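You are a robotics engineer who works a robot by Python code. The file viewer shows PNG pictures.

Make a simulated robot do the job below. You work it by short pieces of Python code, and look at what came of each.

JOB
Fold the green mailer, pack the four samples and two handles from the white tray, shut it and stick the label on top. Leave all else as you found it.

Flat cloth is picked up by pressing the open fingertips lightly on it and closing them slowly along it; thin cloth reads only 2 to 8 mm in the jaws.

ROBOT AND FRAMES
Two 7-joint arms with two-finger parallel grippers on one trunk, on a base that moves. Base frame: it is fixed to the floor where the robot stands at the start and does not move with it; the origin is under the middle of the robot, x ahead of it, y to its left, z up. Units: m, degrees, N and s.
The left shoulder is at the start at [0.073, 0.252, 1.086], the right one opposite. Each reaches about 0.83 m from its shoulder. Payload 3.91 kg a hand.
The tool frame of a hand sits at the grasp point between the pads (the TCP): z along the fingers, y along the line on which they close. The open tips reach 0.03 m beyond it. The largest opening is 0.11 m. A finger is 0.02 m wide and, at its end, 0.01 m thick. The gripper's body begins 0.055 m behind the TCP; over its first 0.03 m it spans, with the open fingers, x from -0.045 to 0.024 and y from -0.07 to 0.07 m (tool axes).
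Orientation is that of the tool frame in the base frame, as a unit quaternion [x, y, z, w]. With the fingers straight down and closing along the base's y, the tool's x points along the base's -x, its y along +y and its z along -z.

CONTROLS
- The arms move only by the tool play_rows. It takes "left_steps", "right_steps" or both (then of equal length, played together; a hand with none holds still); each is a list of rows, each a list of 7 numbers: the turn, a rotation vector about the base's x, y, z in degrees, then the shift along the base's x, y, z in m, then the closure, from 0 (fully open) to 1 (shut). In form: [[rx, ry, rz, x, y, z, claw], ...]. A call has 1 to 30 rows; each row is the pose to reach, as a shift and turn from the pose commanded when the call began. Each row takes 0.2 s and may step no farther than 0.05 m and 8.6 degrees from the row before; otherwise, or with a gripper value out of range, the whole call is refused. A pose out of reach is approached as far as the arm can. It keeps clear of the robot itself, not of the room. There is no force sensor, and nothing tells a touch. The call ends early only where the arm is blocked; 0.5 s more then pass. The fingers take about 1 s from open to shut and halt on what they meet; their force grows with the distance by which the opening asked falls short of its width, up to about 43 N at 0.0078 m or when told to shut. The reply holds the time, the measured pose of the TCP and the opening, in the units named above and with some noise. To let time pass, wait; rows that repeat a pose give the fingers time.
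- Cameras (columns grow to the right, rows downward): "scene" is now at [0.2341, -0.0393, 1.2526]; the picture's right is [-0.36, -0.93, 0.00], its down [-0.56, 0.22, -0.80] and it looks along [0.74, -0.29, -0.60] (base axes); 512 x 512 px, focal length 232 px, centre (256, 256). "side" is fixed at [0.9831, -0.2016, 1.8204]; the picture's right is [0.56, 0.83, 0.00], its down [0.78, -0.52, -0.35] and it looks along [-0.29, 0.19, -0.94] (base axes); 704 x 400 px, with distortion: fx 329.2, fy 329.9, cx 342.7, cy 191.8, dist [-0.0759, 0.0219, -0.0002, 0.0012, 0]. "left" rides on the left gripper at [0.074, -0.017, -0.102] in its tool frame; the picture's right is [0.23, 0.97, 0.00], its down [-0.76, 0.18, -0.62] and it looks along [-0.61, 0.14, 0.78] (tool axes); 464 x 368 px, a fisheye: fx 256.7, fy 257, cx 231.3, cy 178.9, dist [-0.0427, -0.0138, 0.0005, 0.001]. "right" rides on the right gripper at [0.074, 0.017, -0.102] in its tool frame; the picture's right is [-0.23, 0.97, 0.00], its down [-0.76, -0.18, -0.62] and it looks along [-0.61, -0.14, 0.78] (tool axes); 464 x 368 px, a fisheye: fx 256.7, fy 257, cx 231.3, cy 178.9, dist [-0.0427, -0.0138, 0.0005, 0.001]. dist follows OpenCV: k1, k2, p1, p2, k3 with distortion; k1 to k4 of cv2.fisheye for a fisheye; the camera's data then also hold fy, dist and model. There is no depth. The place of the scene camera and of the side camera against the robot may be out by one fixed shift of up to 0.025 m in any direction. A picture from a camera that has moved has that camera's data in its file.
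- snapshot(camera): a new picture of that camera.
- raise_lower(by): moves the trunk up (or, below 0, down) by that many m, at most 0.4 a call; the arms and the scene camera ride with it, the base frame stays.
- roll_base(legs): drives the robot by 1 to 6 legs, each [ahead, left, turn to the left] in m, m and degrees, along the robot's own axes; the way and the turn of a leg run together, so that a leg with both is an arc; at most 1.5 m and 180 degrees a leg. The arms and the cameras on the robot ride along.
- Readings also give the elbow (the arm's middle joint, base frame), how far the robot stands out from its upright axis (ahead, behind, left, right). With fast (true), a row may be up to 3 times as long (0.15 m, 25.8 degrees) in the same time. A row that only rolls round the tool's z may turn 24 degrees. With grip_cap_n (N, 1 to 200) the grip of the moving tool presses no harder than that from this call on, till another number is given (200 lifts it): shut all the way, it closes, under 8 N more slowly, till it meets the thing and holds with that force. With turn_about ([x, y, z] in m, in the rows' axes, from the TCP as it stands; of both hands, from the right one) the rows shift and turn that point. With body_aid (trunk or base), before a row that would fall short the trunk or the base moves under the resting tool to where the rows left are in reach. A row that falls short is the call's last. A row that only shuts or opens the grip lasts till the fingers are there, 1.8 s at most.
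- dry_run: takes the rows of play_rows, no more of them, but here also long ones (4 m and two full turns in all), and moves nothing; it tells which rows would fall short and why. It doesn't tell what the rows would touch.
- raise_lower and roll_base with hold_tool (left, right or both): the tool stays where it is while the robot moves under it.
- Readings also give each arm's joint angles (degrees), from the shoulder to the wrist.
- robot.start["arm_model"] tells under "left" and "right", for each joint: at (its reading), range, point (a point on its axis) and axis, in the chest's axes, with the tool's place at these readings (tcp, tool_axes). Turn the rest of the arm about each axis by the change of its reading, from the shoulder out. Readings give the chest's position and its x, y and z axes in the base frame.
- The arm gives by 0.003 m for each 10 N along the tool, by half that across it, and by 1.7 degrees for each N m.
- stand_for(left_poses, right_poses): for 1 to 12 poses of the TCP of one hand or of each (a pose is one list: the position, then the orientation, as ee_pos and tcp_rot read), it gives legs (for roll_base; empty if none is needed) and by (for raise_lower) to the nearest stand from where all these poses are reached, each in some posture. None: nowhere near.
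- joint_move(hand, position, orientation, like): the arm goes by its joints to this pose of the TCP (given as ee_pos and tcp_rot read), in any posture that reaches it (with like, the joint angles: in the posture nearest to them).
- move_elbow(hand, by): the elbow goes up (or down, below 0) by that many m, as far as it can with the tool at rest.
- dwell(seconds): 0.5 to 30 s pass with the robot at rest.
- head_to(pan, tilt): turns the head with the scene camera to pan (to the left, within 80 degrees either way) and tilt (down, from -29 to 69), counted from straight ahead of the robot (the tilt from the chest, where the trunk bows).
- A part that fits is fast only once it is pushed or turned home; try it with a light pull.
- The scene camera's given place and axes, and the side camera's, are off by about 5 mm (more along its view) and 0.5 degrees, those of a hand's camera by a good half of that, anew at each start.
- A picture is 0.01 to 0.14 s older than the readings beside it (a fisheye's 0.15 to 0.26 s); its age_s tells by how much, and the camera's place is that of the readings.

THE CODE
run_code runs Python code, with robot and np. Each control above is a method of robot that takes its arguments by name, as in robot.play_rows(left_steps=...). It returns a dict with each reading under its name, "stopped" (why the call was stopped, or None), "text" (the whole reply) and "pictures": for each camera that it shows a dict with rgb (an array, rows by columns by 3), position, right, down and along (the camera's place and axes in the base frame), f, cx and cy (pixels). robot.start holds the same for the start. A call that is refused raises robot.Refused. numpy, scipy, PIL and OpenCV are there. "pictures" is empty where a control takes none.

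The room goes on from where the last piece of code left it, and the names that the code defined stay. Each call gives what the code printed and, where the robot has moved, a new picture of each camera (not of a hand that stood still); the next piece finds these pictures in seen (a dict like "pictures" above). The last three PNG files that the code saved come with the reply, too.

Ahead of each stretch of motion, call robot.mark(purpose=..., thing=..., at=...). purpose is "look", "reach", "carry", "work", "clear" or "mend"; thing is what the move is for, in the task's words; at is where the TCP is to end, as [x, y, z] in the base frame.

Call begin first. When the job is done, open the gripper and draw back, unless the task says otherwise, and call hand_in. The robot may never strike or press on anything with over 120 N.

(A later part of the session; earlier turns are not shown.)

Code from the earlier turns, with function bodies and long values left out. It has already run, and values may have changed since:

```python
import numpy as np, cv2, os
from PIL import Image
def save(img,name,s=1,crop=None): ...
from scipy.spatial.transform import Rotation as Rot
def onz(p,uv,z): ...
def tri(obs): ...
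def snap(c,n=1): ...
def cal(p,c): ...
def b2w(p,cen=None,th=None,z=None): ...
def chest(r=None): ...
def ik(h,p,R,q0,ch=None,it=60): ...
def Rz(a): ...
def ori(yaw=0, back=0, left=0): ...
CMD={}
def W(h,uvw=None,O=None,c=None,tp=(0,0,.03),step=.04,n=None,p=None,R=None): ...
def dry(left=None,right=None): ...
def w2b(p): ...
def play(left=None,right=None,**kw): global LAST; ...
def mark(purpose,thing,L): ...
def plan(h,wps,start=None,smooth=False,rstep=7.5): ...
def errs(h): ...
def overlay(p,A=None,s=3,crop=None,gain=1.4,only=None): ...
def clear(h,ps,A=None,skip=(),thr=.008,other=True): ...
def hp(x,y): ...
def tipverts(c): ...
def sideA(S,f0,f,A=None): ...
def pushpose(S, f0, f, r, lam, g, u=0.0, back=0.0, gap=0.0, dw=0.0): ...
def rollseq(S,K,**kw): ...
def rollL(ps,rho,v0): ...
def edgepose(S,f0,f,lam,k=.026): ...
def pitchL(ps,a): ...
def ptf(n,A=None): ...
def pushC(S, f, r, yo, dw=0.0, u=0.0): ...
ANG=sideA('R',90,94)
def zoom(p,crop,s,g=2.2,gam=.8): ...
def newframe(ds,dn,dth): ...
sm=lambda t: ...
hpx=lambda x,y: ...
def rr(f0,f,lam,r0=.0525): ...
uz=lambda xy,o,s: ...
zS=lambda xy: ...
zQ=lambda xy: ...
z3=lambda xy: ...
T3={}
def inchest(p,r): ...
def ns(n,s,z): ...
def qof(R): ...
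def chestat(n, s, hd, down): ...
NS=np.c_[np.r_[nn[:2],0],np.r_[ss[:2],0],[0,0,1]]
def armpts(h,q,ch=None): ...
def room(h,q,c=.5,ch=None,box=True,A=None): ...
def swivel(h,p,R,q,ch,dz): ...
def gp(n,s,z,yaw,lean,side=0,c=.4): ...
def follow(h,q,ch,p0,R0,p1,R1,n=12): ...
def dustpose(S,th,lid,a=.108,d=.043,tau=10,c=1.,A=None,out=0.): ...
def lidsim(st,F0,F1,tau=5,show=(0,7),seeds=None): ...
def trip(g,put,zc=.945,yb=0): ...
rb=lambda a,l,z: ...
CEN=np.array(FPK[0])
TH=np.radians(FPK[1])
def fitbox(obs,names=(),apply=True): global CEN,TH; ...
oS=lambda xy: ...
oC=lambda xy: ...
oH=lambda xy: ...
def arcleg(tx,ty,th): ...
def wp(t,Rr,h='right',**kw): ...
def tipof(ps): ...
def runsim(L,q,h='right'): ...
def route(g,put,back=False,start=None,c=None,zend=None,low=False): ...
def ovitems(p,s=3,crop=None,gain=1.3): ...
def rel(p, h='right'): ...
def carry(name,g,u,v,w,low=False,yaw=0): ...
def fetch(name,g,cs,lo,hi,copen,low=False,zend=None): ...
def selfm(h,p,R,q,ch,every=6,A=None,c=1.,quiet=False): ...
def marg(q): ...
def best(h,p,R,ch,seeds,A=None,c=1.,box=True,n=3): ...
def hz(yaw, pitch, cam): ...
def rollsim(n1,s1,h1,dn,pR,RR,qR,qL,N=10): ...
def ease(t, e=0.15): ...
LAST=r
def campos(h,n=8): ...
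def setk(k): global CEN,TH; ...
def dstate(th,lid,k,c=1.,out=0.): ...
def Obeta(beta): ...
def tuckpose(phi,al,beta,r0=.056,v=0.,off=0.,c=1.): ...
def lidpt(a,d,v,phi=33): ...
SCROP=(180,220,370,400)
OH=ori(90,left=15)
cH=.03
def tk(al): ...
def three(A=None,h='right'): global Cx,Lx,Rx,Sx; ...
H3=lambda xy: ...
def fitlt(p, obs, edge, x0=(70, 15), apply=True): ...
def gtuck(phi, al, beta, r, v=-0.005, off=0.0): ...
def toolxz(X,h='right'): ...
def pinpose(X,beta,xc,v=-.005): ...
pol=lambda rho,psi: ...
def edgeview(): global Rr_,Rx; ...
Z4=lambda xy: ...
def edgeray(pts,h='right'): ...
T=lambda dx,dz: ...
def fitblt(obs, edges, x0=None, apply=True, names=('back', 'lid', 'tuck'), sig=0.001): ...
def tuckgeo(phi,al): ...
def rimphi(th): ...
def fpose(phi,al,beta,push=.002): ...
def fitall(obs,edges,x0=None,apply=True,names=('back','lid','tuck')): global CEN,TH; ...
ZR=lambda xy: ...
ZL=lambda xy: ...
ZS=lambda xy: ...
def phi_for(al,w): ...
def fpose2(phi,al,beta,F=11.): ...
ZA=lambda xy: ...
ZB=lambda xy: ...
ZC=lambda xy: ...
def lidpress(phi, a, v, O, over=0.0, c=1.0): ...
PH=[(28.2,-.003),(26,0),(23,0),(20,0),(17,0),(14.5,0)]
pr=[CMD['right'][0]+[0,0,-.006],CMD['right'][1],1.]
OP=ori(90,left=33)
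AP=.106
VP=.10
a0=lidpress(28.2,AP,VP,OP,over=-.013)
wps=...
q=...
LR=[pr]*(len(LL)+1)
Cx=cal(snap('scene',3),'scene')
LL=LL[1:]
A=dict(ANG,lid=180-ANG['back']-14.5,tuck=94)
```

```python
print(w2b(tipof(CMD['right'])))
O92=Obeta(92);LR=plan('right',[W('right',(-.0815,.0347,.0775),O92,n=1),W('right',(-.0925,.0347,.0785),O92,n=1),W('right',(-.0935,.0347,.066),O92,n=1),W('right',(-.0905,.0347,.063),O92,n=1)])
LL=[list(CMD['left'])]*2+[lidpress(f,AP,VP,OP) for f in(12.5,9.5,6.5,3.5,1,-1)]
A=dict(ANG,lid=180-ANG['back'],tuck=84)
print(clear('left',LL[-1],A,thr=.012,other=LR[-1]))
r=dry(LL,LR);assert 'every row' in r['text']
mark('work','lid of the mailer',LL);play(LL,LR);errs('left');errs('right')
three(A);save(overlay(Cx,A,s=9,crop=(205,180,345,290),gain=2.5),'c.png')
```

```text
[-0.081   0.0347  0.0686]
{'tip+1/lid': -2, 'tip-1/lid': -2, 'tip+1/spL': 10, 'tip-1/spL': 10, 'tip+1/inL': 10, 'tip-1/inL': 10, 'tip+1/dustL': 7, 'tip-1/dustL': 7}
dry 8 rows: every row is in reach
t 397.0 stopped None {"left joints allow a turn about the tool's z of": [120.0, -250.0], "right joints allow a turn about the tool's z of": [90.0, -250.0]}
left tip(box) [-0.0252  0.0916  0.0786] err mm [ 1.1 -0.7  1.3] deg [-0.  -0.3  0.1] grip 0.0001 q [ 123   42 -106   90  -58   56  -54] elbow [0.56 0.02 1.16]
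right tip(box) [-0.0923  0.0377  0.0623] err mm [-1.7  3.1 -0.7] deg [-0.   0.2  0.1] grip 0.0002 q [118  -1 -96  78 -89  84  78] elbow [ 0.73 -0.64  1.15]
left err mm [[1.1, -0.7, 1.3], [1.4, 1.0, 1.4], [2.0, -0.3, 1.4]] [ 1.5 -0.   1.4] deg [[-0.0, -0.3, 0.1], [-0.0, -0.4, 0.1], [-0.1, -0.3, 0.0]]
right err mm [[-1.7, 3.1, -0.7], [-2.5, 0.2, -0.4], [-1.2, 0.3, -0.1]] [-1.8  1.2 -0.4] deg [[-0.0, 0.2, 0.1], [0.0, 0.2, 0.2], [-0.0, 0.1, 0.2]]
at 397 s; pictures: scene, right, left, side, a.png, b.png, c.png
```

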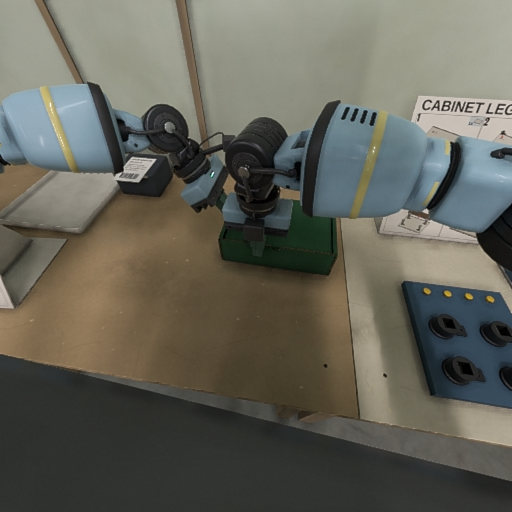

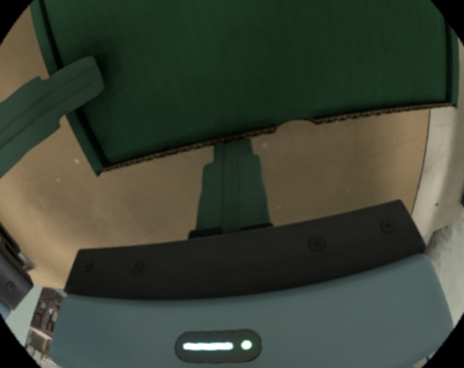

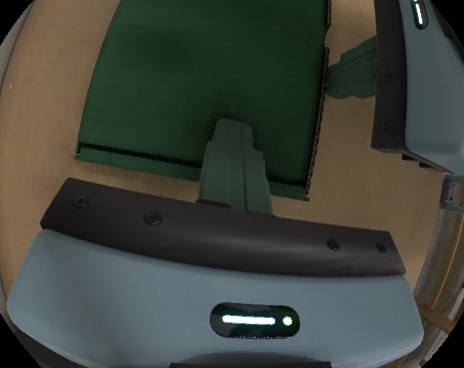

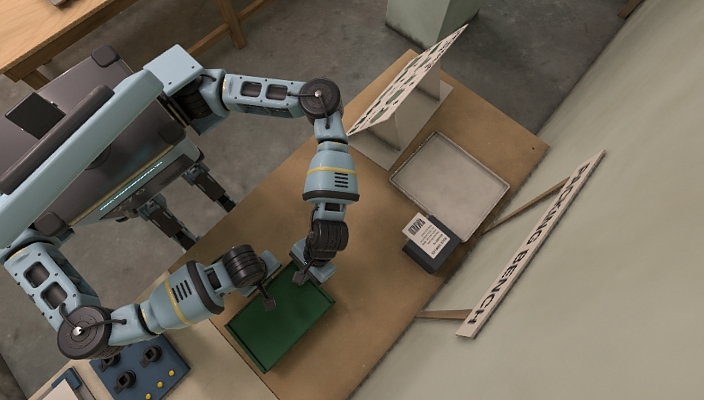

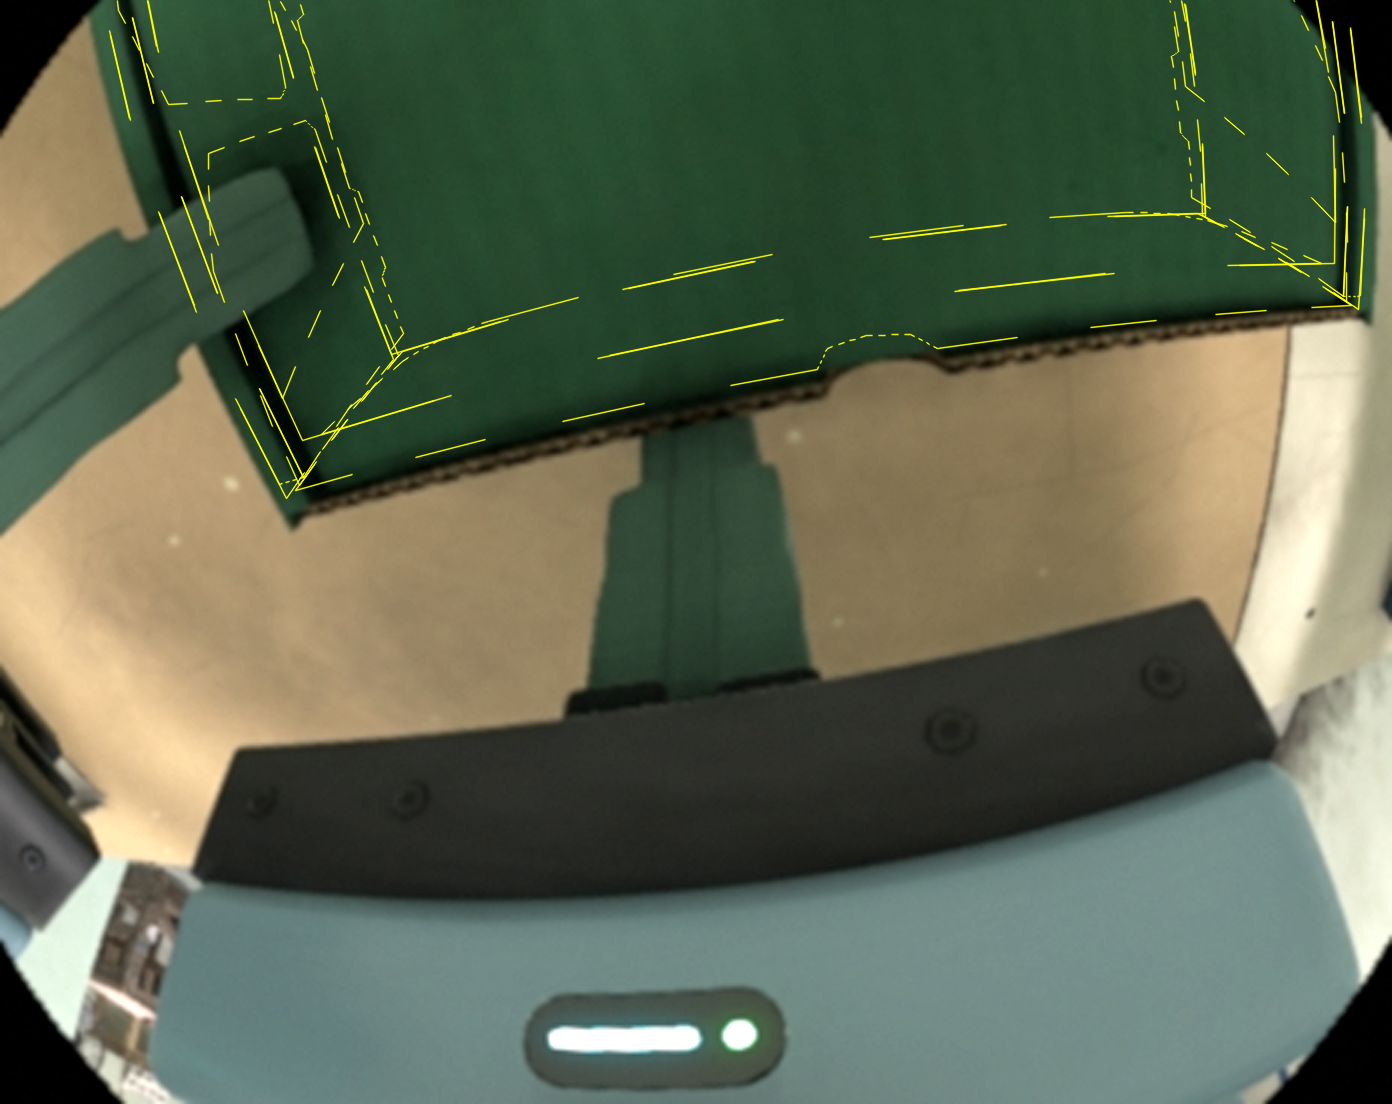

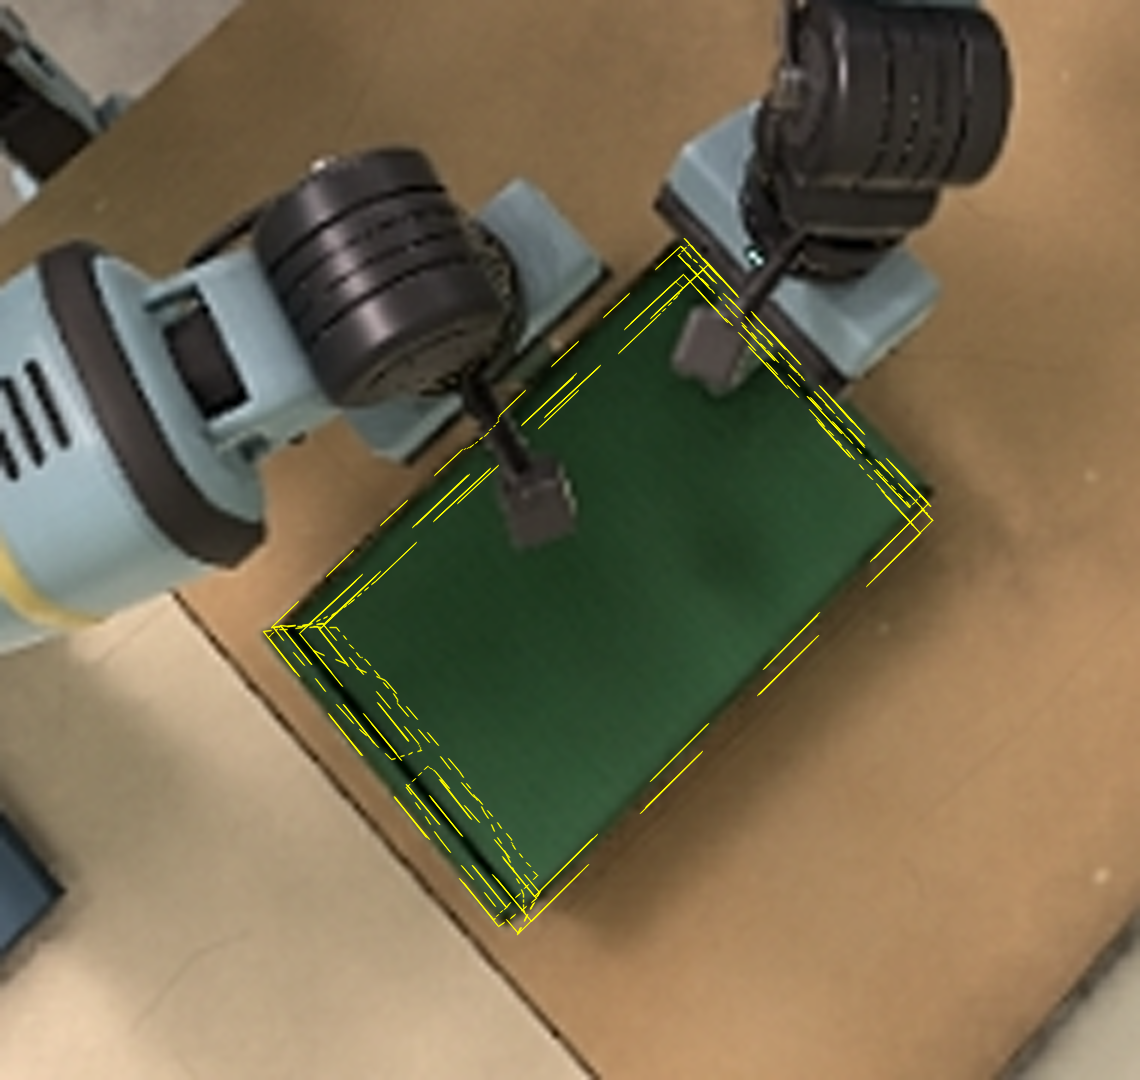

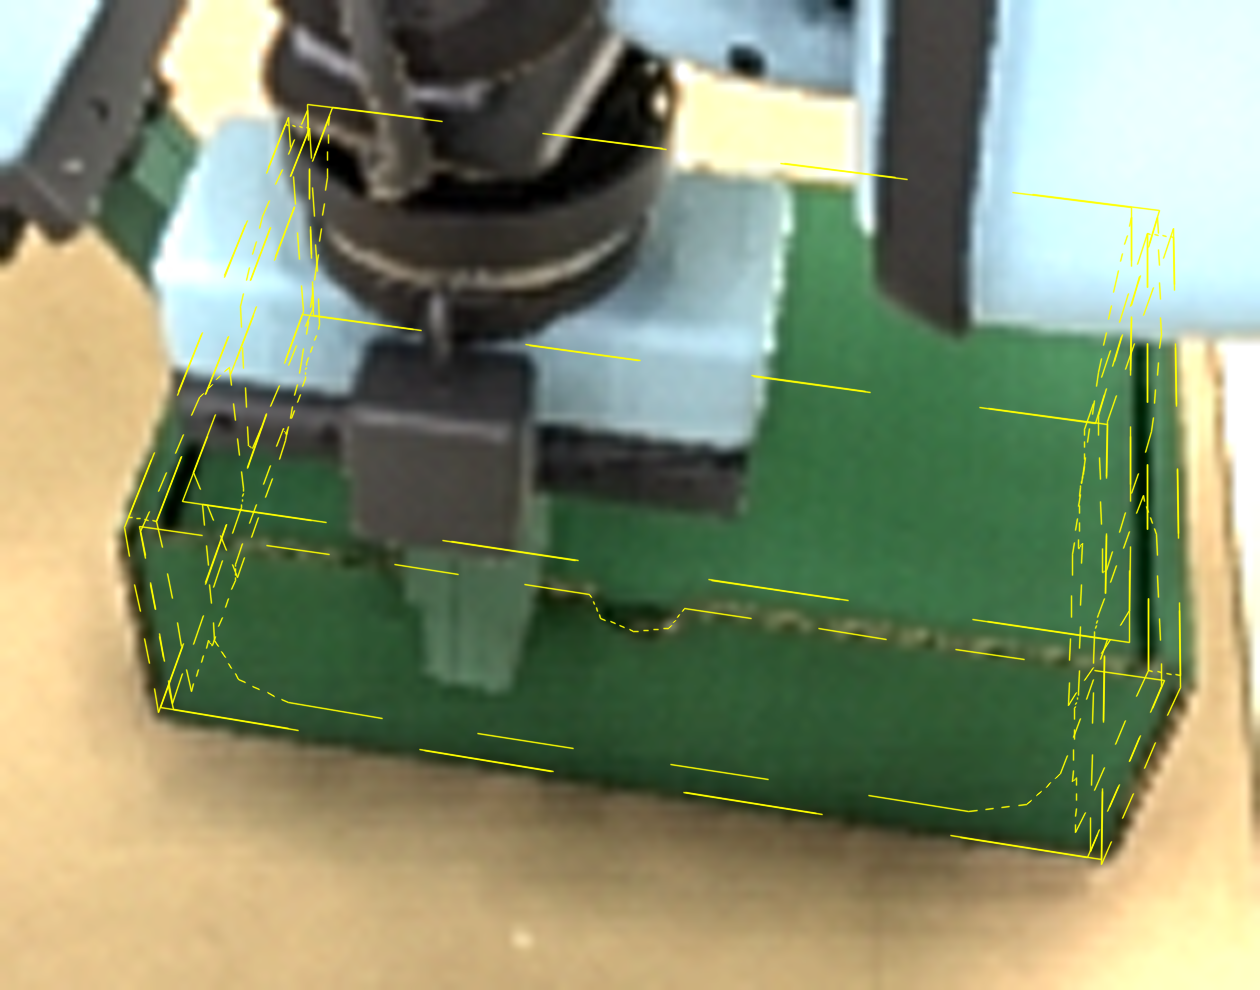

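```python
Sx=cal(snap('side',6),'side');Cx=cal(snap('scene',6),'scene');Lx=cal(snap('left',4),'left');Rx=cal(snap('right',4),'right')
save(zoom(Sx,(390,200,475,285),12,g=1.2,gam=.7),'a.png');save(zoom(Cx,(100,140,190,210),13,g=1.3,gam=.7),'b.png');save(zoom(Lx,(60,0,380,220),4,g=2.8),'c.png')
```

```text
at 397 s; pictures: a.png, b.png, c.png
```

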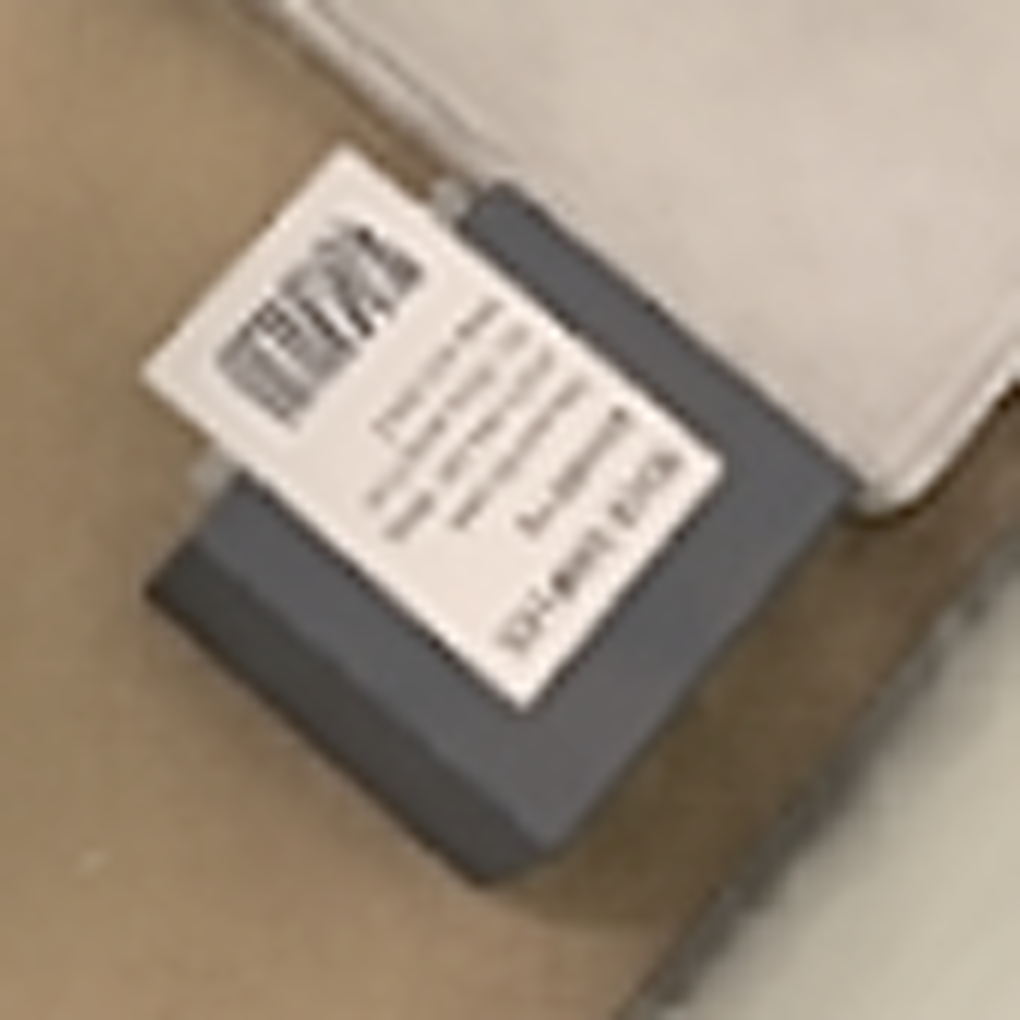

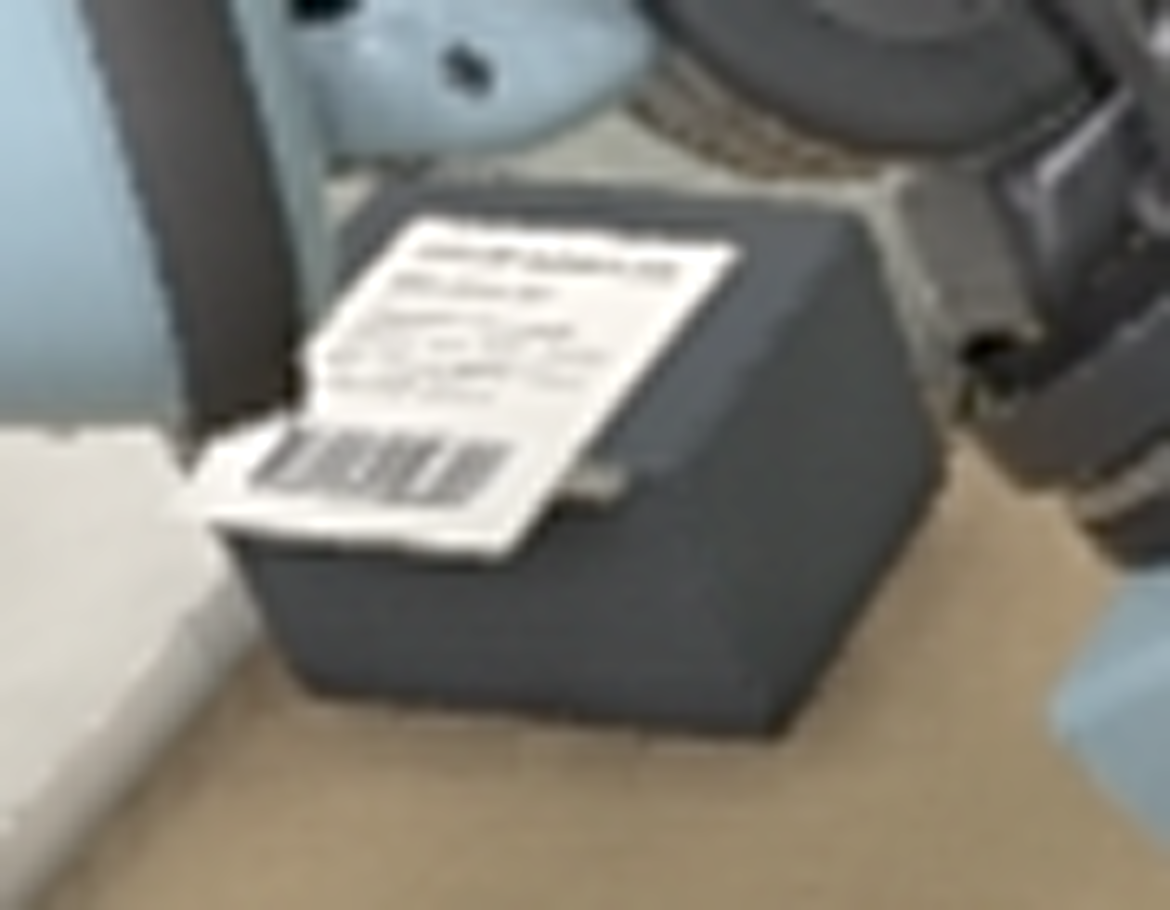

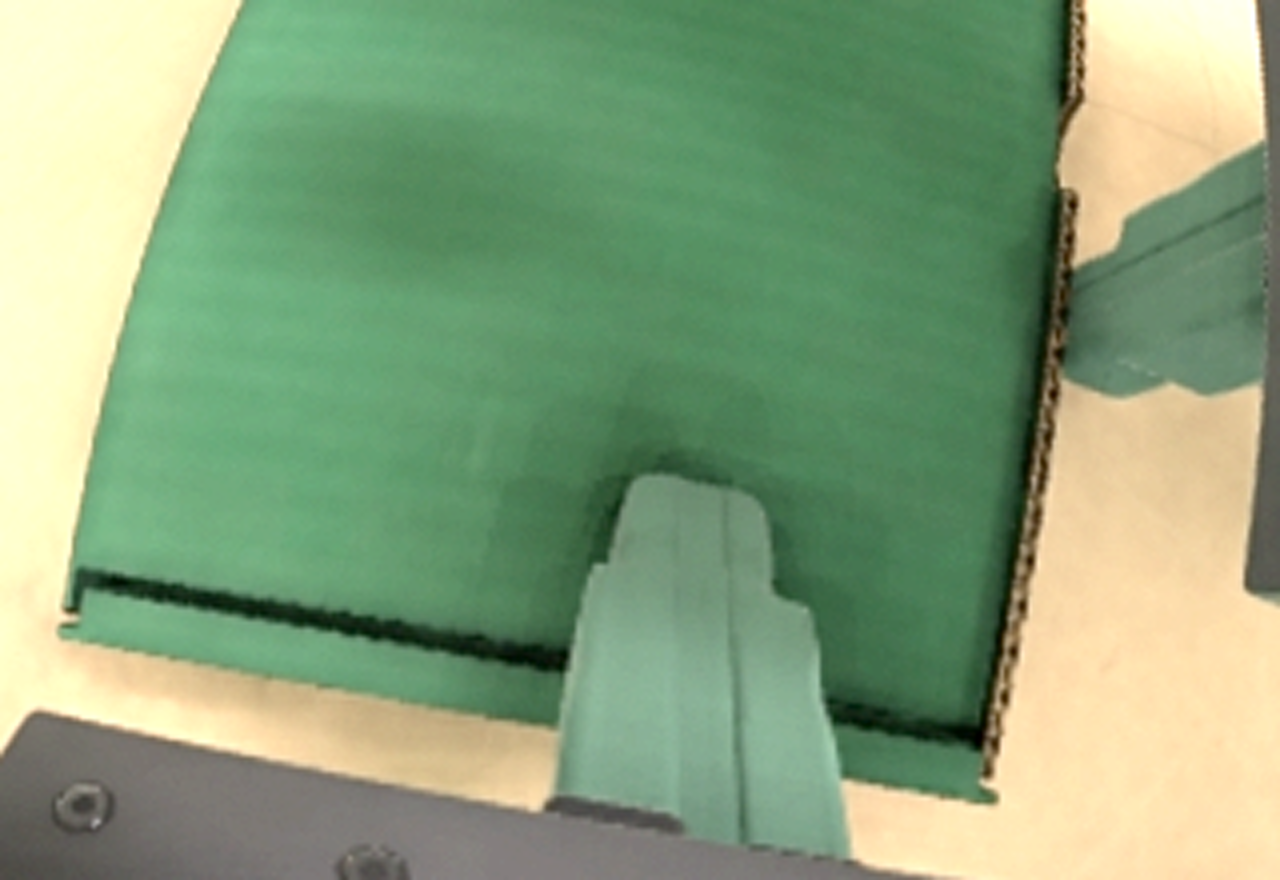

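```python
ZS2=lambda xy:uz(xy,(390,200),12);ZC2=lambda xy:uz(xy,(100,140),13)
for nm,a,b in[('FL',(345,142),(165,510)),('FR',(135,372),(508,557)),('BR',(522,713),(745,245)),('BL',(727,465),(415,215)),('barR',(185,487),(612,497))]:
    o=tri([(Sx,ZS2(a)),(Cx,ZC2(b))]);X=o[0] if isinstance(o,tuple) else o;print(nm,(X@NS).round(4),(onz(Sx,ZS2(a),.916)@NS).round(4))
print((T3['label']@NS).round(4))
ZL2=lambda xy:uz(xy,(60,0),4)
obs=[(Rx,'outL',(-.0795,.196),H3((292,529))),(Rx,'outR',(-.0795,-.196),H3((1370,322))),
     (Lx,'back',(.1505,.1195),ZL2((62,612))),(Lx,'outL',(.0795,.196),ZL2((57,633))),(Lx,'outL',(-.0795,.196),ZL2((998,801))),
     (Sx,'outR',(-.0795,-.196),uz((261,632),SCROP[:2],6)),(Sx,'outR',(.0795,-.196),uz((500,924),SCROP[:2],6)),(Sx,'outL',(.0795,.196),uz((933,490),SCROP[:2],6))]
edges=[(Rx,'front',-.1505,H3(p)) for p in[(450,477),(1150,338)]]
ANG.update(lid=90.5,tuck=89,back=89.5);fitall(obs,edges,names=('back','front'))
Rb=Rz(np.degrees(TH));print(np.r_[CEN,0]@NS,np.degrees(TH));ANG['lid']=180-ANG['back']
save(overlay(Lx,None,gain=2.),'a.png');save(overlay(Sx,None,s=6,crop=SCROP),'b.png')
```

```text
FL [ 0.8714 -0.0695  0.9162] [[ 0.8702 -0.0674  0.916 ]]
FR [ 0.8698 -0.1453  0.9137] [[ 0.8693 -0.1447  0.916 ]]
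BR [ 0.9854 -0.1477  0.9169] [[ 0.9848 -0.1457  0.916 ]]
BL [ 0.9851 -0.0696  0.9178] [[ 0.9847 -0.0679  0.916 ]]
barR [ 0.8952 -0.1568  0.9121] [[ 0.8951 -0.1577  0.916 ]]
[[ 0.8708 -0.0686  0.9139]
 [ 0.8707 -0.1444  0.9129]
 [ 0.9846 -0.1458  0.917 ]
 [ 0.9847 -0.0698  0.9159]]
shift [-3.2  1. ] deg 0.91 {'back': 89.4, 'front': 90.9} phi 0.1 [-0.8 -0.6  1.5  0.1  0.1  0.8  0.8  0.5 -0.1] [-0.  -0.5 -0.6 -0.1  0.1 -0.5  0.4  0.8 -0.4 -0.4 -0.2 -0.  -0.1 -0.1 -1.3 -0.4 -0.1  0.1]
[ 0.7775 -0.5302  0.    ] 10.663884676806445
at 397 s; pictures: a.png, b.png
```

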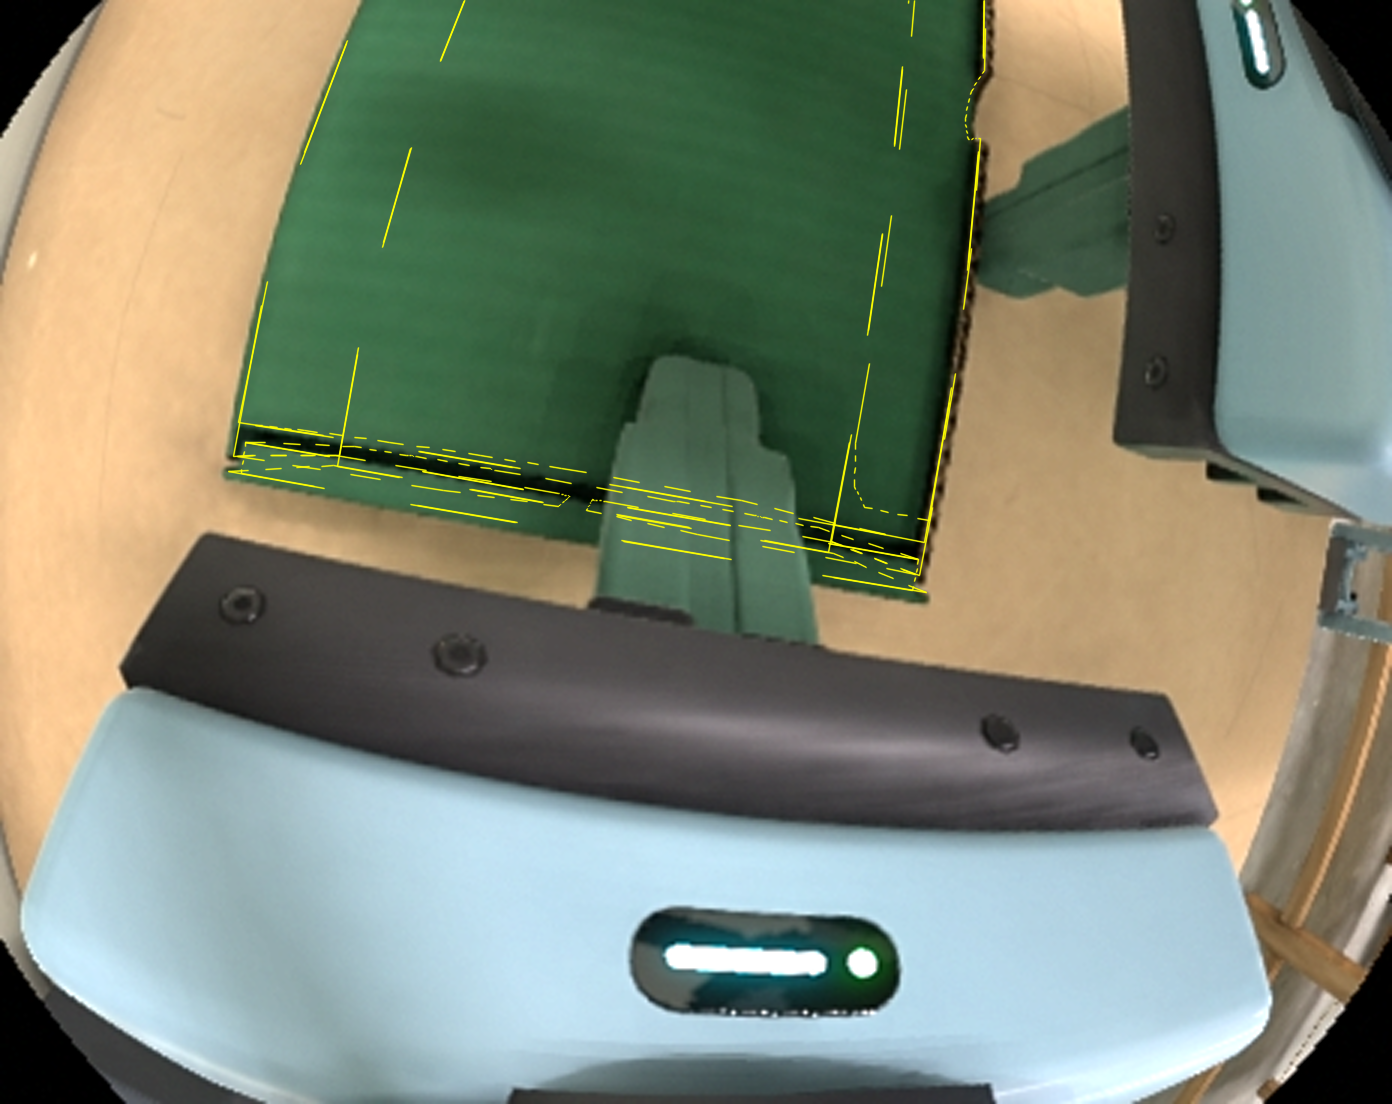

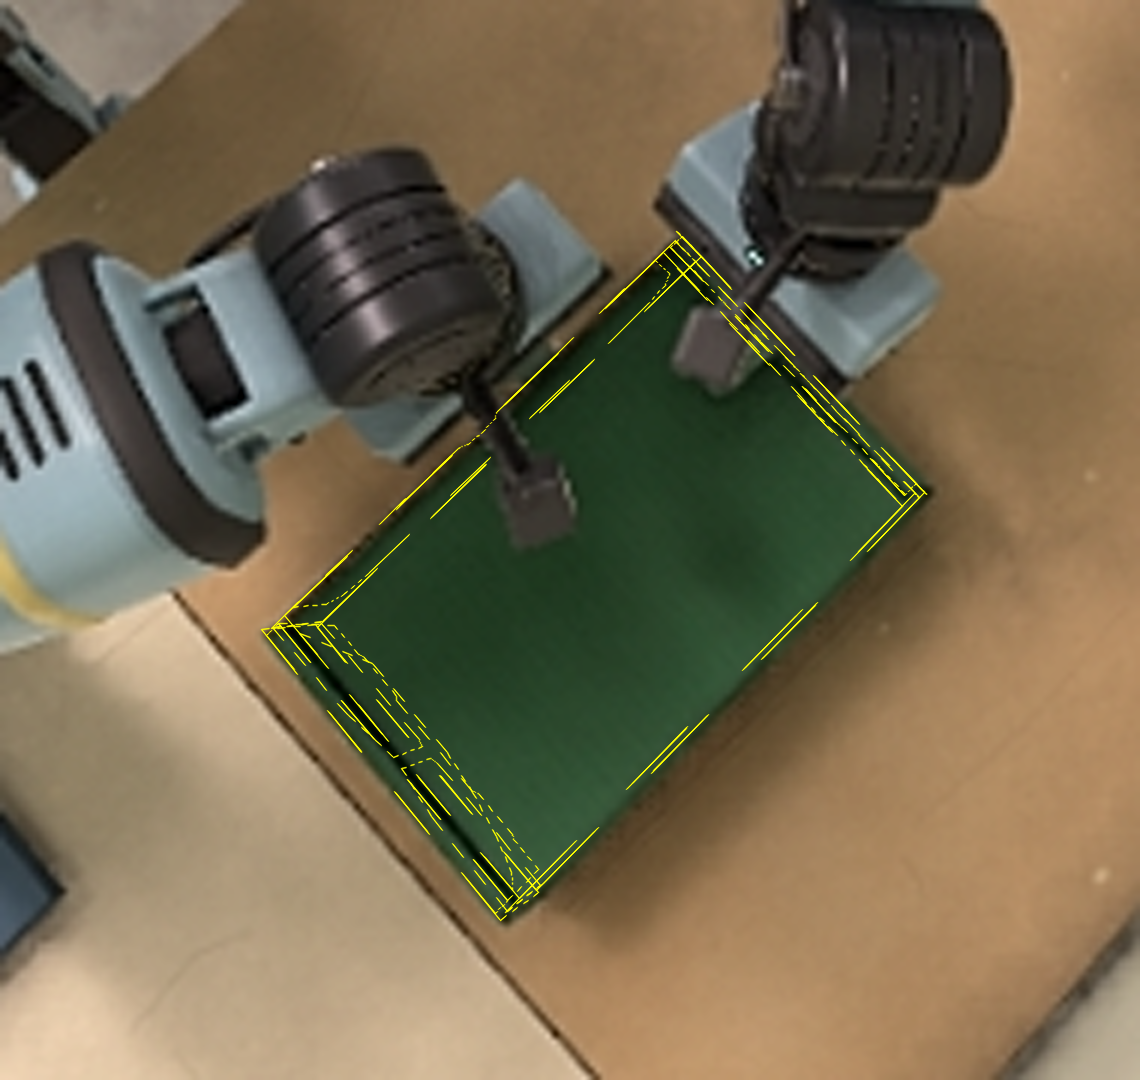

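```python
DISP=np.array([[.895,1.012],[-.167,-.048],[.84,.916]])
LABF=.8703;LABS=-.107;LABZ=.915
def hl(yaw,psi,pitch):
    # label axis at world yaw; hand turned psi from it in the label's plane; that plane pitched down about the label's width
    z=Rz(psi)@[1,0,0];x=Rz(psi)@[0,-1,0];return Rz(yaw)@Rot.from_euler('y',pitch,degrees=True).as_matrix()@np.c_[x,np.cross(z,x),z]
ch=chest();print(ch[0]@NS,np.degrees(np.arcsin(-ch[1][2,0])))
sd=[[120,30,-130,100,j5,-60,-135] for j5 in(-30,20)]
for psi in(10,18,26):
    for back in(0,.045):
        R=hl(12.5,psi,6);print('psi',psi,'back',back);M=selfm('left',ns(.885,LABS,LABZ)-R@[0,0,.03+back],R,sd[1],ch,c=.8,every=7)
    R=hl(np.degrees(TH),psi,12);print('place');M=selfm('left',b2w((-.042,0,.096))-R@[0,0,.03],R,[131,-8,-127,108,44,-98,-130],ch,every=7)
```

```text
[ 0.2388 -0.5447  1.15  ] 26.416397035075754
psi 10 back 0
    [ 129.   57. -146.   96.  -26.  -58. -129.] [ 0.48 -0.04  1.16] {'sheet': 0.037, 'disp': 0.009}
    [ 119.   62. -131.   96.  -27.  -54. -137.] [ 0.46 -0.02  1.13] {'sheet': 0.03, 'disp': 0.009}
    [ 108.   65. -115.   96.  -28.  -51. -144.] [ 0.45 -0.01  1.1 ] {'sheet': 0.026, 'disp': 0.009}
    [  96.   67.  -99.   96.  -29.  -49. -150.] [ 0.43 -0.01  1.08] {'sheet': 0.024, 'disp': 0.009}
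    [  84.   67.  -83.   96.  -29.  -46. -156.] [ 0.42 -0.01  1.06] {'sheet': 0.023, 'disp': 0.009}
    [  72.   66.  -68.   96.  -29.  -44. -163.] [ 0.41 -0.01  1.04] {'sheet': 0.023, 'disp': 0.009}
    [  61.   63.  -52.   96.  -28.  -41. -171.] [ 0.4  -0.02  1.01] {'sheet': 0.024, 'disp': 0.009}
    [  61.   63.  -52.   96.  -28.  -41. -171.] [ 0.4  -0.02  1.01] {'sheet': 0.024, 'disp': 0.009}
psi 10 back 0.045
    [ 131.   63. -146.  107.  -27.  -62. -134.] [ 0.45 -0.01  1.16] {'sheet': 0.047, 'disp': 0.053}
    [ 120.   68. -131.  107.  -29.  -59. -141.] [ 0.43 -0.    1.13] {'sheet': 0.044, 'disp': 0.053}
    [ 108.   71. -116.  107.  -29.  -56. -147.] [0.42 0.   1.11] {'sheet': 0.042, 'disp': 0.053}
    [  95.   72. -100.  107.  -30.  -54. -152.] [0.41 0.01 1.09] {'sheet': 0.041, 'disp': 0.053}
    [  82.   72.  -84.  107.  -30.  -52. -157.] [0.4  0.01 1.07] {'sheet': 0.04, 'disp': 0.053}
    [  69.   71.  -69.  107.  -29.  -50. -161.] [0.38 0.01 1.05] {'sheet': 0.041, 'disp': 0.053}
    [  57.   69.  -53.  107.  -29.  -47. -167.] [0.37 0.   1.03] {'sheet': 0.04, 'disp': 0.053}
    [  50.   67.  -44.  107.  -28.  -45. -172.] [ 0.37 -0.    1.01] {'sheet': 0.041, 'disp': 0.053}
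place
    [ 146.  -21. -147.  114.   47.  -89. -109.] [ 0.54 -0.45  1.27] {'torso': 0.034}
    [ 138.  -12. -140.  114.   39.  -98. -119.] [ 0.57 -0.4   1.24] {'torso': 0.047}
    [ 130.   -3. -132.  114.   30. -105. -129.] [ 0.59 -0.35  1.2 ] {'torso': 0.065}
    [ 121.    4. -124.  114.   19. -110. -140.] [ 0.6  -0.32  1.15] {'torso': 0.086}
    [ 112.    9. -116.  114.    9. -113. -152.] [ 0.6  -0.29  1.1 ] {}
    [ 103.   12. -107.  114.   -2. -113. -164.] [ 0.59 -0.27  1.05] {}
    [  96.   14. -100.  114.  -10. -113. -172.] [ 0.58 -0.26  1.02] {}
psi 18 back 0
    [ 129.   52. -147.   97.  -15.  -66. -132.] [ 0.5  -0.06  1.16] {'sheet': 0.058, 'disp': 0.008}
    [ 120.   58. -132.   97.  -18.  -64. -141.] [ 0.48 -0.04  1.13] {'sheet': 0.049, 'disp': 0.008}
    [ 109.   61. -116.   97.  -20.  -62. -148.] [ 0.47 -0.02  1.1 ] {'sheet': 0.044, 'disp': 0.008}
    [  97.   63. -100.   97.  -22.  -59. -155.] [ 0.45 -0.02  1.08] {'sheet': 0.041, 'disp': 0.008}
    [  85.   63.  -85.   97.  -24.  -57. -161.] [ 0.44 -0.02  1.05] {'sheet': 0.04, 'disp': 0.008}
    [  73.   62.  -69.   97.  -25.  -55. -168.] [ 0.42 -0.02  1.03] {'sheet': 0.04, 'disp': 0.008}
    [  67.   61.  -60.   97.  -25.  -53. -172.] [ 0.42 -0.02  1.01] {'sheet': 0.041, 'disp': 0.008}
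psi 18 back 0.045
    [ 130.   56. -147.  107.  -17.  -73. -136.] [ 0.48 -0.04  1.16] {'sheet': 0.066, 'disp': 0.05}
    [ 120.   62. -132.  107.  -20.  -70. -144.] [ 0.46 -0.02  1.13] {'sheet': 0.06, 'disp': 0.05}
    [ 109.   66. -117.  107.  -22.  -68. -151.] [ 0.44 -0.01  1.11] {'sheet': 0.056, 'disp': 0.05}
    [  96.   68. -101.  107.  -23.  -66. -156.] [ 0.43 -0.01  1.08] {'sheet': 0.054, 'disp': 0.05}
    [  83.   68.  -85.  107.  -24.  -64. -162.] [ 0.42 -0.    1.06] {'sheet': 0.053, 'disp': 0.05}
    [  71.   67.  -70.  107.  -25.  -61. -167.] [ 0.4  -0.01  1.04] {'sheet': 0.053, 'disp': 0.05}
    [  62.   65.  -58.  107.  -26.  -60. -171.] [ 0.39 -0.01  1.02] {'sheet': 0.053, 'disp': 0.05}
place
    [ 143.  -22. -144.  108.   55.  -93. -114.] [ 0.54 -0.45  1.25] {'torso': 0.032}
    [ 135.  -13. -136.  108.   45. -103. -122.] [ 0.58 -0.41  1.22] {'torso': 0.045}
    [ 127.   -5. -129.  108.   35. -110. -132.] [ 0.59 -0.37  1.18] {'torso': 0.062}
    [ 121.   -1. -123.  108.   27. -115. -139.] [ 0.6  -0.34  1.15] {'torso': 0.077}
psi 26 back 0
    [ 128.   47. -147.   96.   -5.  -74. -133.] [ 0.52 -0.08  1.16] {'sheet': 0.08, 'disp': 0.007}
    [ 119.   53. -132.   96.  -10.  -73. -143.] [ 0.5  -0.05  1.13] {'sheet': 0.067, 'disp': 0.007}
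    [ 109.   57. -117.   96.  -14.  -71. -151.] [ 0.49 -0.04  1.1 ] {'sheet': 0.059, 'disp': 0.007}
    [  98.   59. -101.   96.  -17.  -70. -158.] [ 0.47 -0.03  1.07] {'sheet': 0.055, 'disp': 0.007}
    [  86.   59.  -85.   96.  -20.  -67. -164.] [ 0.46 -0.03  1.05] {'sheet': 0.053, 'disp': 0.007}
    [  75.   58.  -69.   96.  -23.  -65. -171.] [ 0.44 -0.04  1.02] {'sheet': 0.053, 'disp': 0.007}
    [  73.   58.  -67.   96.  -23.  -65. -172.] [ 0.44 -0.04  1.01] {'sheet': 0.053, 'disp': 0.007}
psi 26 back 0.045
    [ 129.   50. -146.  106.   -6.  -82. -136.] [ 0.51 -0.06  1.17] {'sheet': 0.09, 'disp': 0.047}
    [ 120.   56. -132.  106.  -11.  -80. -145.] [ 0.49 -0.04  1.13] {'sheet': 0.078, 'disp': 0.047}
    [ 109.   60. -117.  106.  -15.  -79. -152.] [ 0.47 -0.03  1.1 ] {'sheet': 0.072, 'disp': 0.047}
    [  97.   62. -101.  106.  -18.  -77. -159.] [ 0.46 -0.02  1.08] {'sheet': 0.068, 'disp': 0.047}
    [  85.   62.  -86.  106.  -21.  -75. -165.] [ 0.44 -0.02  1.05] {'sheet': 0.066, 'disp': 0.047}
    [  73.   61.  -70.  106.  -23.  -72. -171.] [ 0.43 -0.02  1.02] {'sheet': 0.066, 'disp': 0.047}
    [  71.   61.  -68.  106.  -24.  -72. -172.] [ 0.42 -0.02  1.02] {'sheet': 0.066, 'disp': 0.047}
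place
    [ 125.   -8. -127.  101.   41. -114. -133.] [ 0.59 -0.38  1.17] {'torso': 0.058}
    [ 133.  -15. -135.  101.   52. -106. -125.] [ 0.57 -0.42  1.21] {'torso': 0.041}
    [ 140.  -22. -141.  101.   61.  -98. -119.] [ 0.55 -0.45  1.24] {'torso': 0.029}
at 397 s; pictures: none, as the robot has not moved
```

```python
import inspect
names=['save','snap','cal','zoom','proj','ray','onz','tri','uz','b2w','w2b','ori','Obeta','hl','pose','W','wp','tipof','plan','play','dry','mark','errs','resync','rel','meas2','fk','fkw','ik','chest','room','selfm','best','follow','clear','overlay','three','lidpress','ppt','ns']
Sx=snap('side');Cx=snap('scene');Lx=snap('left');Rx=snap('right')
Image.fromarray(Sx['rgb']).resize((1408,800),Image.LANCZOS).save('s.png')
Image.fromarray(Cx['rgb']).resize((1024,1024),Image.LANCZOS).save('c.png')
Image.fromarray(np.hstack([Lx['rgb'],Rx['rgb']])).resize((1392,552),Image.LANCZOS).save('h.png')
```

```text
at 397 s; pictures: s.png, c.png, h.png
```

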